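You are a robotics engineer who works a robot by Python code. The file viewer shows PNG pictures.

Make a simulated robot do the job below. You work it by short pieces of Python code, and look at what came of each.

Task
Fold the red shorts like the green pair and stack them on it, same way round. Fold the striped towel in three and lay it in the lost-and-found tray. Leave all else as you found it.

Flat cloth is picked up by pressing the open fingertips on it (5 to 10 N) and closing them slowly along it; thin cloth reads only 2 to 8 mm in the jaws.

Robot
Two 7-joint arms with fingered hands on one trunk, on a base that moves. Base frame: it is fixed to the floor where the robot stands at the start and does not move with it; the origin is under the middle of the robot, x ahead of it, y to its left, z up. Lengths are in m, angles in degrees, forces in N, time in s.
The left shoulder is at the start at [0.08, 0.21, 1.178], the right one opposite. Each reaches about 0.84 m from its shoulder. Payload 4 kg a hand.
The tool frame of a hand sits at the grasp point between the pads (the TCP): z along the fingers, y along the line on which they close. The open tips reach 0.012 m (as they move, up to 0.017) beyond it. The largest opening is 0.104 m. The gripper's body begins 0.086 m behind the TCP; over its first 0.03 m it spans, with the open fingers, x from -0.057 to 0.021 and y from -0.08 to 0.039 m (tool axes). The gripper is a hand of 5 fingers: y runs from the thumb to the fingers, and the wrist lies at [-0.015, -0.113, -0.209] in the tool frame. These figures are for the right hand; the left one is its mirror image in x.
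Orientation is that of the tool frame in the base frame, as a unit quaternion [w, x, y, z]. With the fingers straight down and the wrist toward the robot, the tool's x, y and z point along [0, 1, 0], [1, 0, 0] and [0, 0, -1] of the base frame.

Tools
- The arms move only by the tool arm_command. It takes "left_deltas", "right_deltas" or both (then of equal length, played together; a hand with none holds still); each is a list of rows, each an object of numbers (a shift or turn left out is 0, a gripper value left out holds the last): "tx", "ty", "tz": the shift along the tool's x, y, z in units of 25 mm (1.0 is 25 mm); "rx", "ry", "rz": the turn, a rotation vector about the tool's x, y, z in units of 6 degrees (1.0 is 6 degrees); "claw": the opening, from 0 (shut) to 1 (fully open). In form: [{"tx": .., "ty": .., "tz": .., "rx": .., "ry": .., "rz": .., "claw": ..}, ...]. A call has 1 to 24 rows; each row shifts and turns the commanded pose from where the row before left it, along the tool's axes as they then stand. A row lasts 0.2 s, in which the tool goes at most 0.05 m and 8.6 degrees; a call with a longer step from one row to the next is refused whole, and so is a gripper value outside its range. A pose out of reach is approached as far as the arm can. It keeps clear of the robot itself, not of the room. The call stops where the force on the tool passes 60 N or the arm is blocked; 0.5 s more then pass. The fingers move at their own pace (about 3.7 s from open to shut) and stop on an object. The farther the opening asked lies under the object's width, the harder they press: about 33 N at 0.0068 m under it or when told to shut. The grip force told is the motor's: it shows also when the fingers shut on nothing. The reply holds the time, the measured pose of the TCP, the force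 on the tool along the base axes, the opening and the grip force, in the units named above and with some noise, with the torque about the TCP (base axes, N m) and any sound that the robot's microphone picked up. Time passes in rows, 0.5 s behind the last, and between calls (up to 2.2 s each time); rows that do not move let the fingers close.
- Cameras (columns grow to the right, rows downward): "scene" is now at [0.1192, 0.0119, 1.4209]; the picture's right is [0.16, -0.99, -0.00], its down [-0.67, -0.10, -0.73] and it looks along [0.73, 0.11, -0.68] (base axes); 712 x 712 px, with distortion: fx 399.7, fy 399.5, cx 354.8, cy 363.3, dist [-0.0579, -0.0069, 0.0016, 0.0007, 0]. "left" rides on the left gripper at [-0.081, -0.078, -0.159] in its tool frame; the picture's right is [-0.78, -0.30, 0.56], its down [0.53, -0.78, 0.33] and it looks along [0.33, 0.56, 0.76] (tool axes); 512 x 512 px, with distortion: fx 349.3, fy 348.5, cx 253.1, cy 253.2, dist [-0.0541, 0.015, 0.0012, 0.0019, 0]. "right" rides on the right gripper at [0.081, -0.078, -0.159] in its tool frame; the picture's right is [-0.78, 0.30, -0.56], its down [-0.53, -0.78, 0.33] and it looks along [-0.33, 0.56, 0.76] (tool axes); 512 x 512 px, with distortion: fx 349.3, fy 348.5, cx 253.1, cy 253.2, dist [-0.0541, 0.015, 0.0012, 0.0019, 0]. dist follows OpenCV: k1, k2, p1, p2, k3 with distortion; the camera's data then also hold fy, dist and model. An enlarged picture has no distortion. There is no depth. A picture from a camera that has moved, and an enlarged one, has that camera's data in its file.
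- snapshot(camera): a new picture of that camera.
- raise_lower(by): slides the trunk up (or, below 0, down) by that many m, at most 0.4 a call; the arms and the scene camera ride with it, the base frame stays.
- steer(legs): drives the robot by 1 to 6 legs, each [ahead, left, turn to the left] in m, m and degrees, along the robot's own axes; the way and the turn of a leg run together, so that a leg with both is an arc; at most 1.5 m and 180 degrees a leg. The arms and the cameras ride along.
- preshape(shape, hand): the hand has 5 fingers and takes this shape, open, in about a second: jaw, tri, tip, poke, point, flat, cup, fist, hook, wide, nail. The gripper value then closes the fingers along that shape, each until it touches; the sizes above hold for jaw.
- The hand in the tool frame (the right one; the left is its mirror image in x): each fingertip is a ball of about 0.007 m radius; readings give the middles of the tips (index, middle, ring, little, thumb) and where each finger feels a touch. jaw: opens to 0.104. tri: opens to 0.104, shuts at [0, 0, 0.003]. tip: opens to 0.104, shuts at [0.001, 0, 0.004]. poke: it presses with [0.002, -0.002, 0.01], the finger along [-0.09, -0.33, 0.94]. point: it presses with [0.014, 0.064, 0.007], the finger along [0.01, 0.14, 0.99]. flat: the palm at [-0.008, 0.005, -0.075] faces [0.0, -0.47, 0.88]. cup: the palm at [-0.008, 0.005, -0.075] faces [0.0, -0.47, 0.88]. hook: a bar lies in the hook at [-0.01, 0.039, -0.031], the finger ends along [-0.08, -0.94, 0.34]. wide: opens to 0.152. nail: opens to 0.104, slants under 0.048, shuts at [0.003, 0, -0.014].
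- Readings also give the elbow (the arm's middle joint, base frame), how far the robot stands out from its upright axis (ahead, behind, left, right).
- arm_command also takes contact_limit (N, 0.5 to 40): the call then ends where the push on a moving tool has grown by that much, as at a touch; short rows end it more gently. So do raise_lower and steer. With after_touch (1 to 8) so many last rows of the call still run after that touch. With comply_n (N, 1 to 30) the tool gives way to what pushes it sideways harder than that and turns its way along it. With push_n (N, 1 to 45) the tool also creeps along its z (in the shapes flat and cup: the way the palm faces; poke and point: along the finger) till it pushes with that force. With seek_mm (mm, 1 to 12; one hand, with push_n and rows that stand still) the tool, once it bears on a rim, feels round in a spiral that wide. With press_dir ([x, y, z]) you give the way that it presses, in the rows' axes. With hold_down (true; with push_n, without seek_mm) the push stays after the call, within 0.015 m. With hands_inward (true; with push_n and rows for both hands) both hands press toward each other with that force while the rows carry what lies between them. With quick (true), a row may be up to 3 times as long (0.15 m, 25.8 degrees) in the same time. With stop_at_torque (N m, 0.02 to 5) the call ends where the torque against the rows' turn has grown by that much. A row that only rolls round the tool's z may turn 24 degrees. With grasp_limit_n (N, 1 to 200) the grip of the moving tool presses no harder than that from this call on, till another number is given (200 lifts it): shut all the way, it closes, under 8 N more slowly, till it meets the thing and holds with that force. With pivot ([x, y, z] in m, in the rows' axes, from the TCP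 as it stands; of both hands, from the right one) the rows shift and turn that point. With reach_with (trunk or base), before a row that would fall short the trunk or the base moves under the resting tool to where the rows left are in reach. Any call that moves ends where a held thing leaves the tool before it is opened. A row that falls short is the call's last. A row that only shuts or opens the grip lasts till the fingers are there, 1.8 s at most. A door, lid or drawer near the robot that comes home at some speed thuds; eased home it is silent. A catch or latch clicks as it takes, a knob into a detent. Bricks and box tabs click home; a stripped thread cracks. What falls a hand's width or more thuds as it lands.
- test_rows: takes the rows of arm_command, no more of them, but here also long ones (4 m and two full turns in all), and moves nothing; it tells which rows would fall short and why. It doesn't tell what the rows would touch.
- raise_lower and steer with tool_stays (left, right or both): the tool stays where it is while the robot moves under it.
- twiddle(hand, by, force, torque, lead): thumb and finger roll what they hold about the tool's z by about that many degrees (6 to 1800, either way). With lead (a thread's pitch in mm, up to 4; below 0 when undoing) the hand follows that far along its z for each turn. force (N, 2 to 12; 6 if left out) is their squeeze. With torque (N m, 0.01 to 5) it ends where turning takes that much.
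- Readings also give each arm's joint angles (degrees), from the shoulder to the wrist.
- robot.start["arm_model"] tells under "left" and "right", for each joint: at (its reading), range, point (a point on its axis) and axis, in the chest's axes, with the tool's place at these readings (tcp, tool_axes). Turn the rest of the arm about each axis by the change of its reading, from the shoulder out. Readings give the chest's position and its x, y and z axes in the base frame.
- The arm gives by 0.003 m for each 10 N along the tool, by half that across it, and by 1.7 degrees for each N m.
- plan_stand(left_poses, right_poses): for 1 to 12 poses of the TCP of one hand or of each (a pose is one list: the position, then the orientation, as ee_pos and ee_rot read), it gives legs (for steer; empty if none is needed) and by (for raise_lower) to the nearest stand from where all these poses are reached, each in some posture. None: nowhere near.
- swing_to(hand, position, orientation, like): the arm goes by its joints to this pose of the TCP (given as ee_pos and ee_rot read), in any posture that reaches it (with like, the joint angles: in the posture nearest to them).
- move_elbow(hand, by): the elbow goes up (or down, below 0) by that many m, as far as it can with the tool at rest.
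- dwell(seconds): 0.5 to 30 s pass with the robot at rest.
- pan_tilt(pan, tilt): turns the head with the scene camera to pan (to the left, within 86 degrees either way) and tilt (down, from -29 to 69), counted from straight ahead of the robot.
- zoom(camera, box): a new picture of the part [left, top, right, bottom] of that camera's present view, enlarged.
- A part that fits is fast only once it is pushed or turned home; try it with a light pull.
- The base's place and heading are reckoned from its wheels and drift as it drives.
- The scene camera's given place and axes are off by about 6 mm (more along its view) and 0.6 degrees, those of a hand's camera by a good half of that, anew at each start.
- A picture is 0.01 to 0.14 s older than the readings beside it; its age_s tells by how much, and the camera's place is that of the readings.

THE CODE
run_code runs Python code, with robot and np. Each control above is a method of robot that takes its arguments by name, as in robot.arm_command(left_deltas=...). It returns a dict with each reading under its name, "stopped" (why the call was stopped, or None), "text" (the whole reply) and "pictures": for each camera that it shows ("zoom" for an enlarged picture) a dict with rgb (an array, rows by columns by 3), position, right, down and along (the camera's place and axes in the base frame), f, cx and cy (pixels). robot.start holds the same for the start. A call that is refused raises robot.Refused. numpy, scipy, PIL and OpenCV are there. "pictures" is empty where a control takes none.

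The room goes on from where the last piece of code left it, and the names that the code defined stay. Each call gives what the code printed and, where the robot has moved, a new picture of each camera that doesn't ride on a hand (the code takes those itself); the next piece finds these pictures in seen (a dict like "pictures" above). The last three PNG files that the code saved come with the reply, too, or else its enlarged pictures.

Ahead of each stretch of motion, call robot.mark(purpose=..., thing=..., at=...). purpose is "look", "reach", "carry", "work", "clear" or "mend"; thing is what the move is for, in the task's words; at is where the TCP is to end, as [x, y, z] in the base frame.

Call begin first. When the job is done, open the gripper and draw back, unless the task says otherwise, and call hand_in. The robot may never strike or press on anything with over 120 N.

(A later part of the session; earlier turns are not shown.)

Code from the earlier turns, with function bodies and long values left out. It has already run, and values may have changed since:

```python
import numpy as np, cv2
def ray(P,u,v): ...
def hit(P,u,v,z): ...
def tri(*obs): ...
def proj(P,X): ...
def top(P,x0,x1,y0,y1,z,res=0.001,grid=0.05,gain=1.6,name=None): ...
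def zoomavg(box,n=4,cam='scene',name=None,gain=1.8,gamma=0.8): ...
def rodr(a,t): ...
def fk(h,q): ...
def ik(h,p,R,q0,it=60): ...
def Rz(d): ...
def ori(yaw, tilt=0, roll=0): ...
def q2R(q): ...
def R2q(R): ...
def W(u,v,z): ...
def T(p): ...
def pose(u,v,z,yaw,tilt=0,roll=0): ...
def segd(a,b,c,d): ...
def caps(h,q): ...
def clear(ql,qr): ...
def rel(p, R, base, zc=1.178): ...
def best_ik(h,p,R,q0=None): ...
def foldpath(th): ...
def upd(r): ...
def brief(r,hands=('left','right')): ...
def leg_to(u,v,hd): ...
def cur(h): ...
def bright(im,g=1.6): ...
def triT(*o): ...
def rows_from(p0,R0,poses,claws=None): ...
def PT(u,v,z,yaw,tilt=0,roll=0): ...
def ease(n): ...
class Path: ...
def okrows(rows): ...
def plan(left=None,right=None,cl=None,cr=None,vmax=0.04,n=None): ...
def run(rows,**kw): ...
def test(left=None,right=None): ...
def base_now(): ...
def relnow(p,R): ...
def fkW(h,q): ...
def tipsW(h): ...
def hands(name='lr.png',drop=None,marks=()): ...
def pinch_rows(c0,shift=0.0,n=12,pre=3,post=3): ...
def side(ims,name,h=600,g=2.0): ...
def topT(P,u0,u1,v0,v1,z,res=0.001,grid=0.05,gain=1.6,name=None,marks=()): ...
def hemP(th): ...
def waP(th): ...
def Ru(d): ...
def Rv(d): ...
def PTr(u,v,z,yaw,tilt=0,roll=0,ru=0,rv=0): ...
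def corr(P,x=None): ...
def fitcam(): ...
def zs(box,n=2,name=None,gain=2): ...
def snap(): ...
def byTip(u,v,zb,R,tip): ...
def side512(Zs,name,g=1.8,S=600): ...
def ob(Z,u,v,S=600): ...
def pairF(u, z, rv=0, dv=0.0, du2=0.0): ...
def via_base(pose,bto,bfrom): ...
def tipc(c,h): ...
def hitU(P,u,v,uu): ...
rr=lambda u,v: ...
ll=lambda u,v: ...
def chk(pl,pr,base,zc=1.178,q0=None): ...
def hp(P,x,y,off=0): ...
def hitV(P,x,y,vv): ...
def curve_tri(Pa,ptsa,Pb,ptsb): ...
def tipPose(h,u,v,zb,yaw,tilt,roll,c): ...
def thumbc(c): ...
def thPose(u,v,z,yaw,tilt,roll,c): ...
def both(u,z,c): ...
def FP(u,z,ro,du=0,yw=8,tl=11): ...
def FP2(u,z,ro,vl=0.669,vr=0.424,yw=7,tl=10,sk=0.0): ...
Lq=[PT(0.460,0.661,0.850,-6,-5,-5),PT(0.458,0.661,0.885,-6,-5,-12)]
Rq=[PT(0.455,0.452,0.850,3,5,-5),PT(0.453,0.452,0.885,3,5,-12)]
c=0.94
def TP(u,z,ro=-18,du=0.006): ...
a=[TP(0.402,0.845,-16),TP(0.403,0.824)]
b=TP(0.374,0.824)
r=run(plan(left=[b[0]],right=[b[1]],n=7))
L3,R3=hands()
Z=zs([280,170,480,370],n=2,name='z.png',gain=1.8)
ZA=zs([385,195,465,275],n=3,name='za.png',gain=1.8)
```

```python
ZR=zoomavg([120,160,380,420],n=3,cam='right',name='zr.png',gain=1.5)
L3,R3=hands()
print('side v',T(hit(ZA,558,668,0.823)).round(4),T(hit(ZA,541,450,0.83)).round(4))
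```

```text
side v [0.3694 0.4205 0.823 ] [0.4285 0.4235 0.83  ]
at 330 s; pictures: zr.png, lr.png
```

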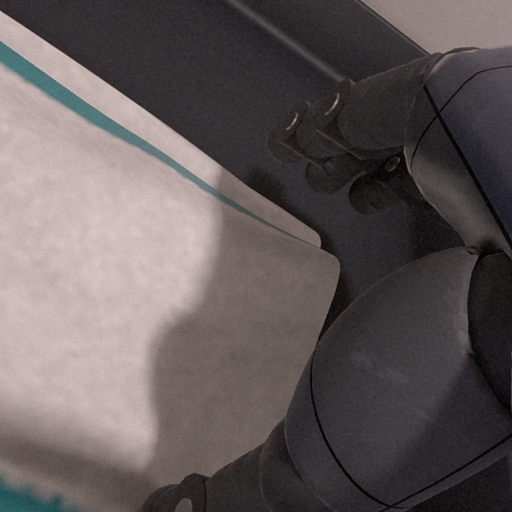

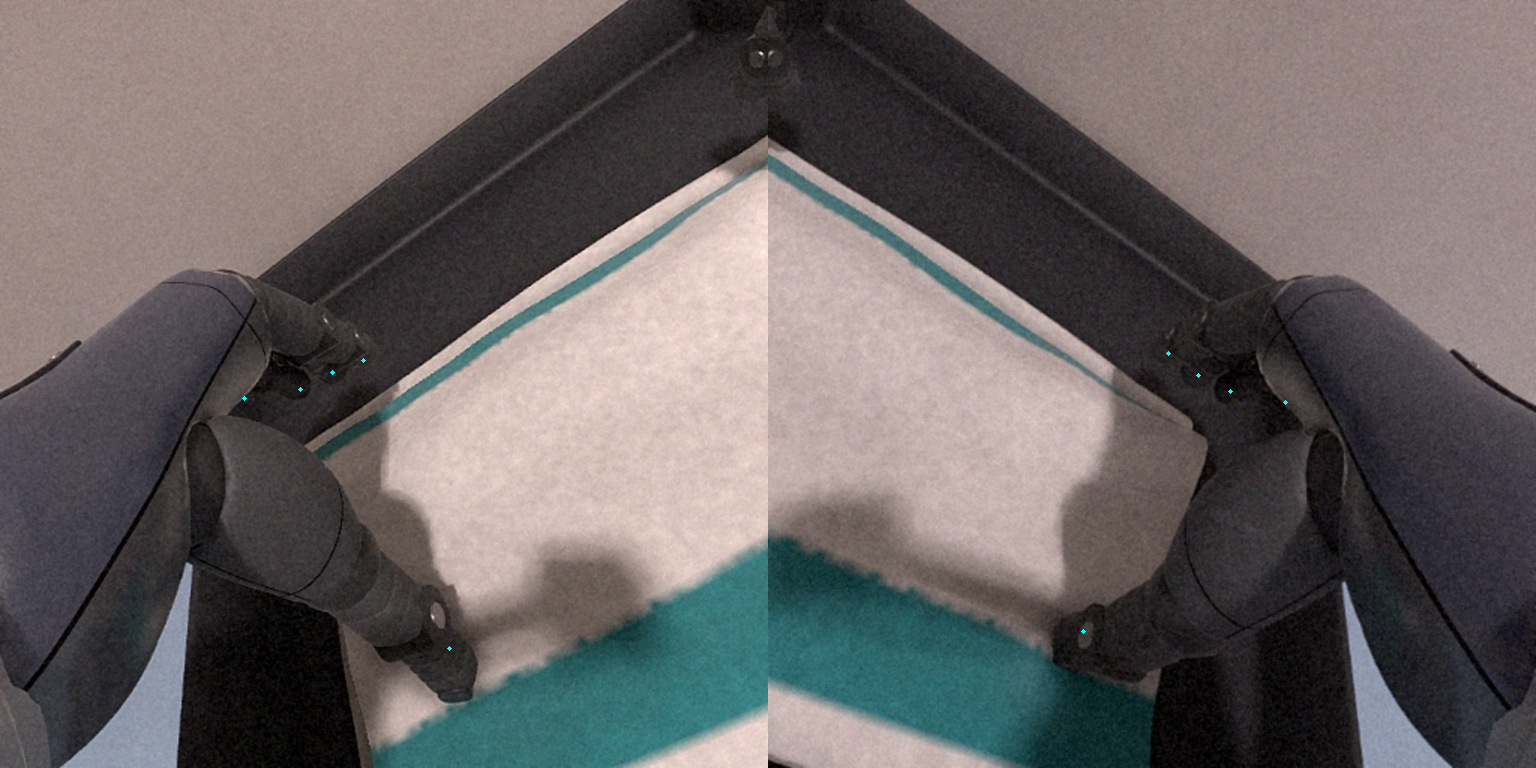

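```python
for p in [(320,240),(338,262),(335,290),(325,320),(316,348)]:print(p,hitV(ZR,*p,0.420).round(3))
print('side low',hitV(*hp(R3,1156,710,768),0.420).round(3))
print('fold1 R',[T(hit(*hp(R3,x,y,768),0.812)).round(3).tolist() for x,y in[(800,158),(900,220),(1000,287),(1100,353),(1188,415)]])
print('stripe L',T(hit(*hp(L3,375,750),0.824)).round(3),T(hit(*hp(L3,760,542),0.824)).round(3),'R',T(hit(*hp(R3,1155,703,768),0.824)).round(3))
print(np.round([T(t) for t in tipsW('right')],4))
```

```text
(320, 240) [0.505 0.42  0.817]
(338, 262) [0.48  0.42  0.833]
(335, 290) [0.466 0.42  0.833]
(325, 320) [0.454 0.42  0.829]
(316, 348) [0.444 0.42  0.826]
side low [0.364 0.42  0.824]
fold1 R [[0.52, 0.649, 0.812], [0.522, 0.597, 0.812], [0.521, 0.54, 0.812], [0.52, 0.479, 0.812], [0.517, 0.42, 0.812]]
stripe L [0.361 0.687 0.824] [0.361 0.566 0.824] R [0.366 0.421 0.824]
[[0.4839 0.4615 0.8589]
 [0.4855 0.4443 0.8575]
 [0.4869 0.4279 0.8591]
 [0.4788 0.4104 0.875 ]
 [0.3761 0.4509 0.8248]]
at 330 s; pictures: none, as the robot has not moved
```

```python
Lq=[PT(0.434,0.650,0.885,-6,-5,-18),PT(0.40,0.675,0.96,-7,-5,-19),PT(0.23,0.76,1.01,-10,-5,-22)]
Rq=[PT(0.428,0.452,0.885,3,5,-18),PT(0.395,0.425,0.96,4,5,-19),PT(0.23,0.33,1.01,8,5,-22)]
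t=robot.test_rows(left_deltas=rows_from(*cur('left'),Lq),right_deltas=rows_from(*cur('right'),Rq))['text'];print(t[:120])
robot.mark(purpose="clear",thing="striped towel",at=list(map(float,Rq[-1][0])))
if t.startswith('every row'):
    r=run(plan(left=Lq,right=Rq,vmax=0.03));brief(r)
Z=zs([260,140,500,330],n=2,name='z.png',gain=1.8)
topT(Z,0.25,0.70,0.33,0.77,0.822,res=0.0006,name='t.png',gain=1.3);
L3,R3=hands()
```

```text
every row is in reach
left fingertips at the last pose, as now bent (base frame): [[0.949, 0.567, 1.029], [0.957, 0.582,
t 335.3 stopped: None base [0.3727, 0.4128, -5.4] chest z 1.1169
  left T [0.2299, 0.7603, 1.0106] F [0.2, -1.6, -0.3] w 0.1002 g 0.0 q [23.4, 40.0, -7.5, 119.1, 30.6, -100.1, -1.9] elb [-0.04, 0.82, 0.87]
  right T [0.229, 0.33, 1.0087] F [-0.7, 3.6, 0.2] w 0.0972 g 0.1 q [63.6, 64.6, -62.0, 120.9, 48.3, -73.8, 34.2] elb [-0.1, 0.08, 0.98]
  > left joints allow a turn about the tool's z of: [190.0, -50.0]
  > right joints allow a turn about the tool's z of: [120.0, -210.0]
at 337 s; pictures: scene, z.png, t.png, lr.png
```

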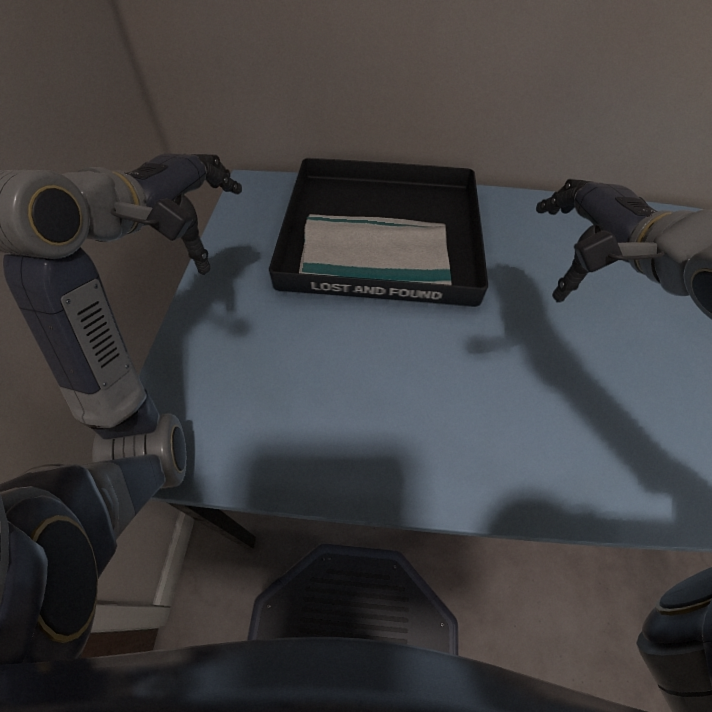

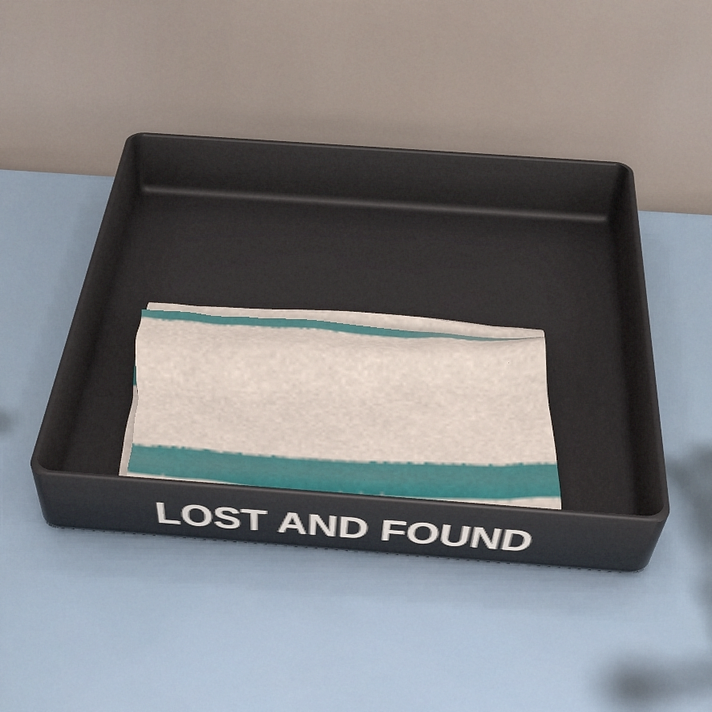

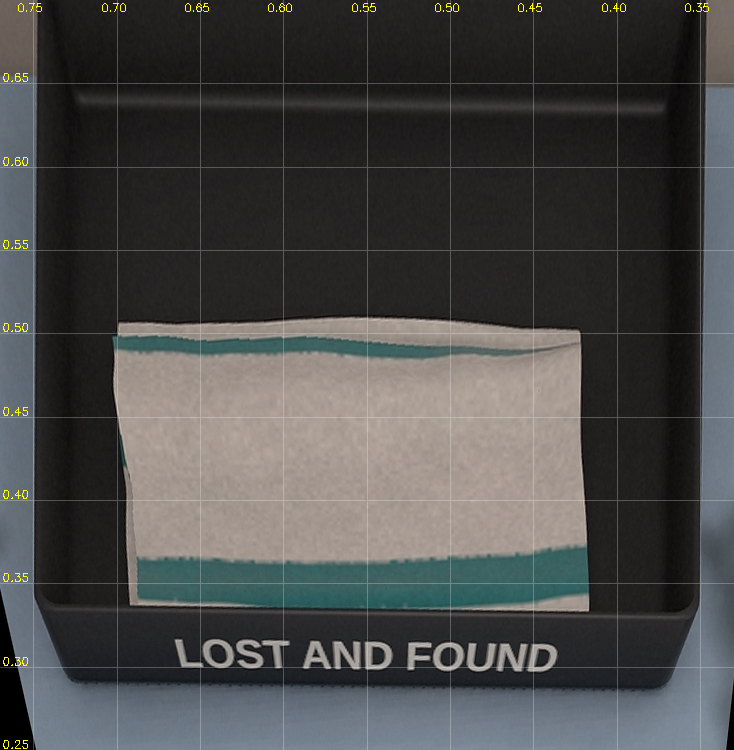

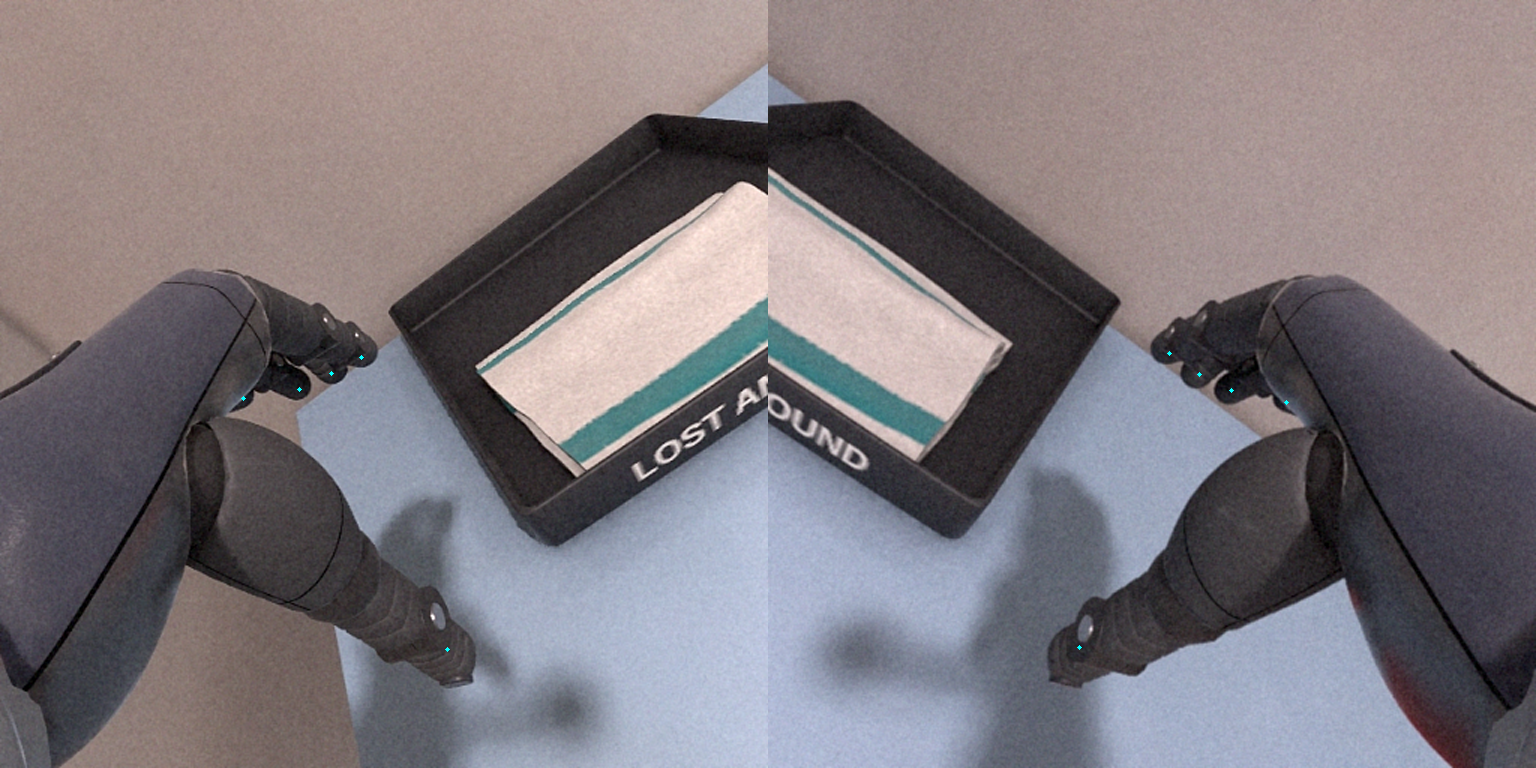

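```python
ZR=zoomavg([85,205,185,315],n=4,cam='right',name='zr.png',gain=1.7)
ZL=zoomavg([305,225,405,325],n=4,cam='left',name='zl.png',gain=1.7)
ZS=zs([400,205,470,290],n=3,name='za.png',gain=1.8)
```

```text
at 341 s; pictures: zr.png, zl.png, za.png
```

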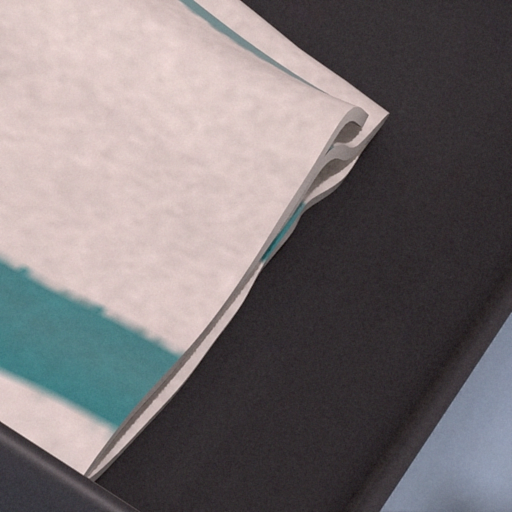

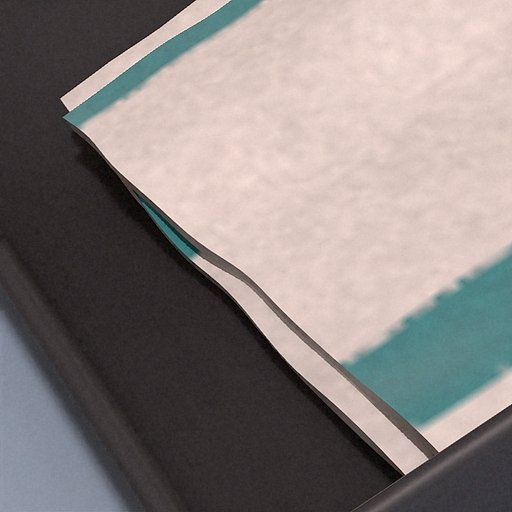

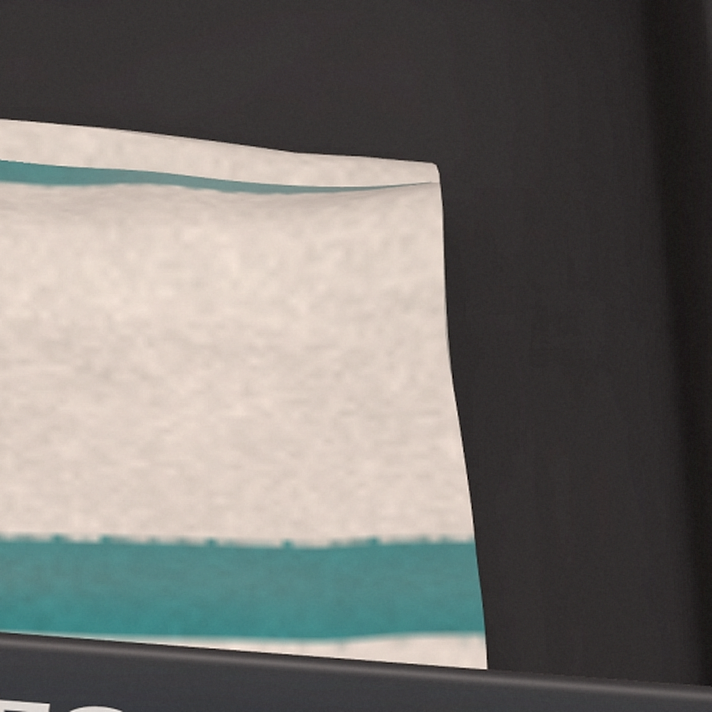

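```python
robot.mark(purpose="clear",thing="striped towel",at=list(map(float,cur('right')[0]+[0,0,0.15])))
r=upd(robot.raise_lower(by=0.15));brief(r)
Z=zs([270,170,490,390],n=2,name='z.png',gain=1.8)
topT(Z,0.25,0.70,0.33,0.77,0.86,res=0.0006,name='t.png',gain=1.3);
robot.mark(purpose="look",thing="red shorts",at=list(map(float,cur('right')[0])))
r=upd(robot.pan_tilt(pan=-62,tilt=35))
S=snap();uv=proj(S,W(0.245,-0.735,0.83));print(uv)
x,y=uv;Z2=zs([int(x-70),int(y-70),int(x+70),int(y+70)],n=2,name='z2.png',gain=1.8)
```

```text
t 343.1 stopped: None base [0.3727, 0.4128, -5.4] chest z 1.2666
  left T [0.2306, 0.7597, 1.1597] F [-1.3, -2.0, -1.6] w 0.1002 g 0.0 q [23.7, 40.1, -7.9, 119.0, 30.8, -100.0, -1.7] elb [-0.04, 0.82, 1.02]
  right T [0.2295, 0.3309, 1.1578] F [1.5, 2.7, 0.8] w 0.0972 g 0.1 q [63.6, 64.9, -62.3, 120.9, 48.3, -73.7, 34.6] elb [-0.1, 0.08, 1.13]
[398.02301082 324.71152734]
at 346 s; pictures: scene, z.png, t.png, z2.png
```

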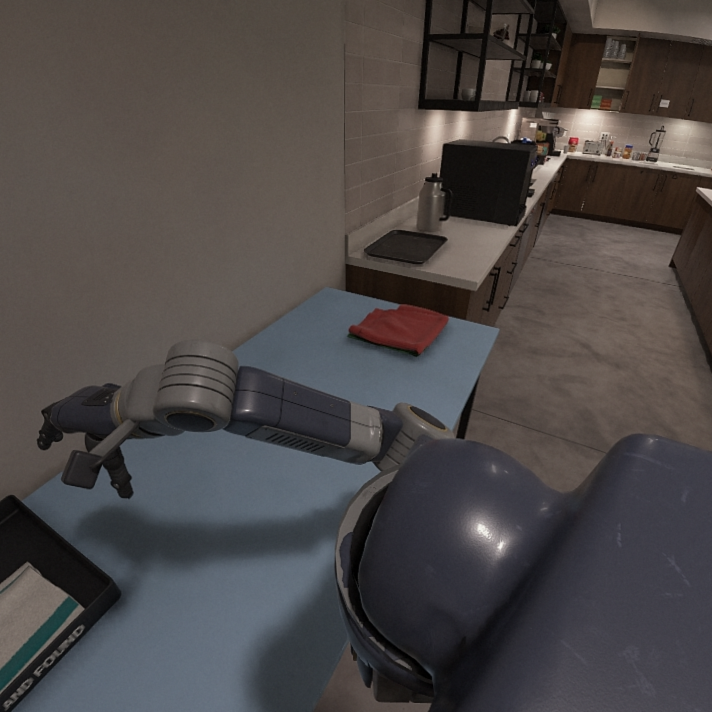

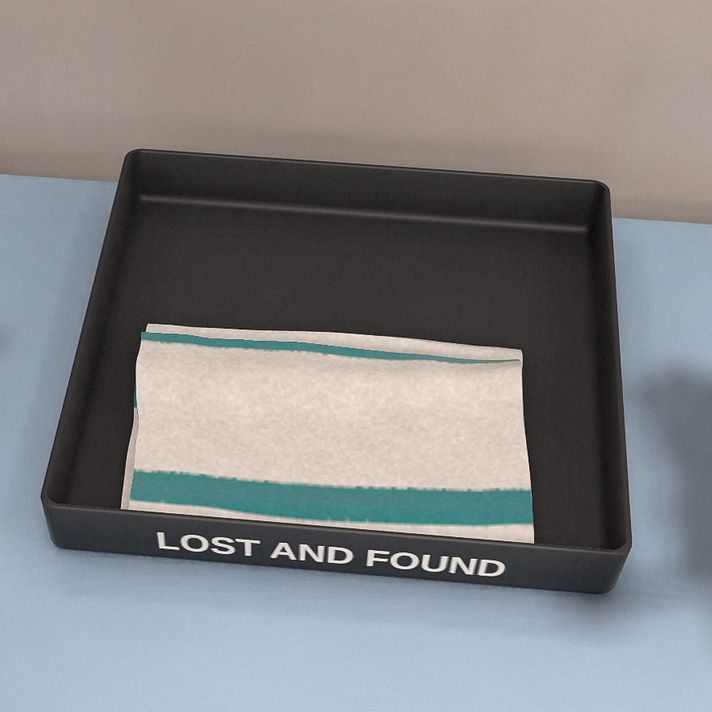

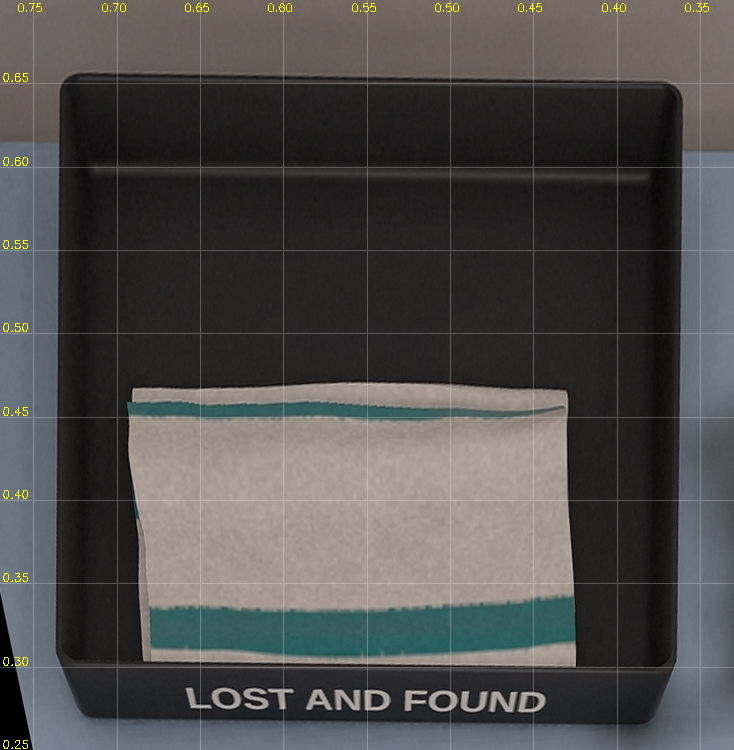

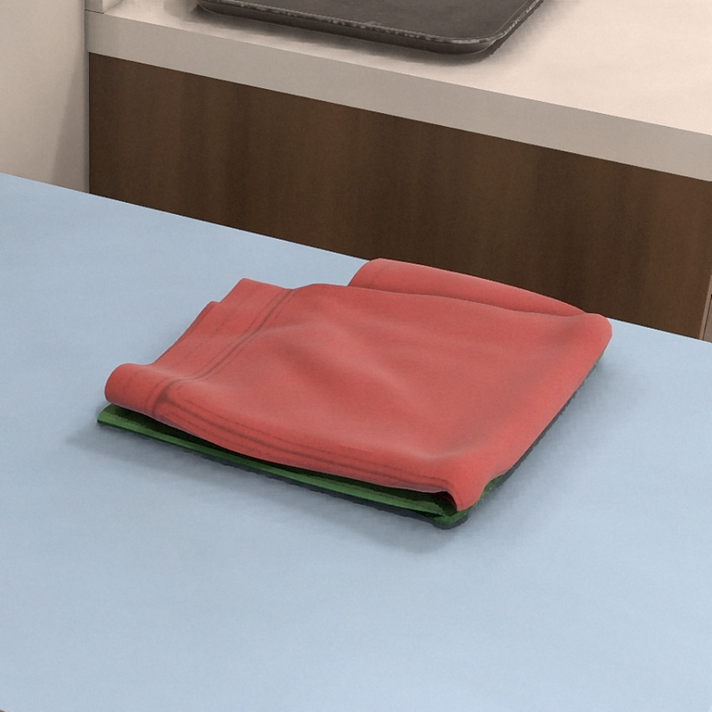

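Request:
hand_in()

```text
Handed in.
```

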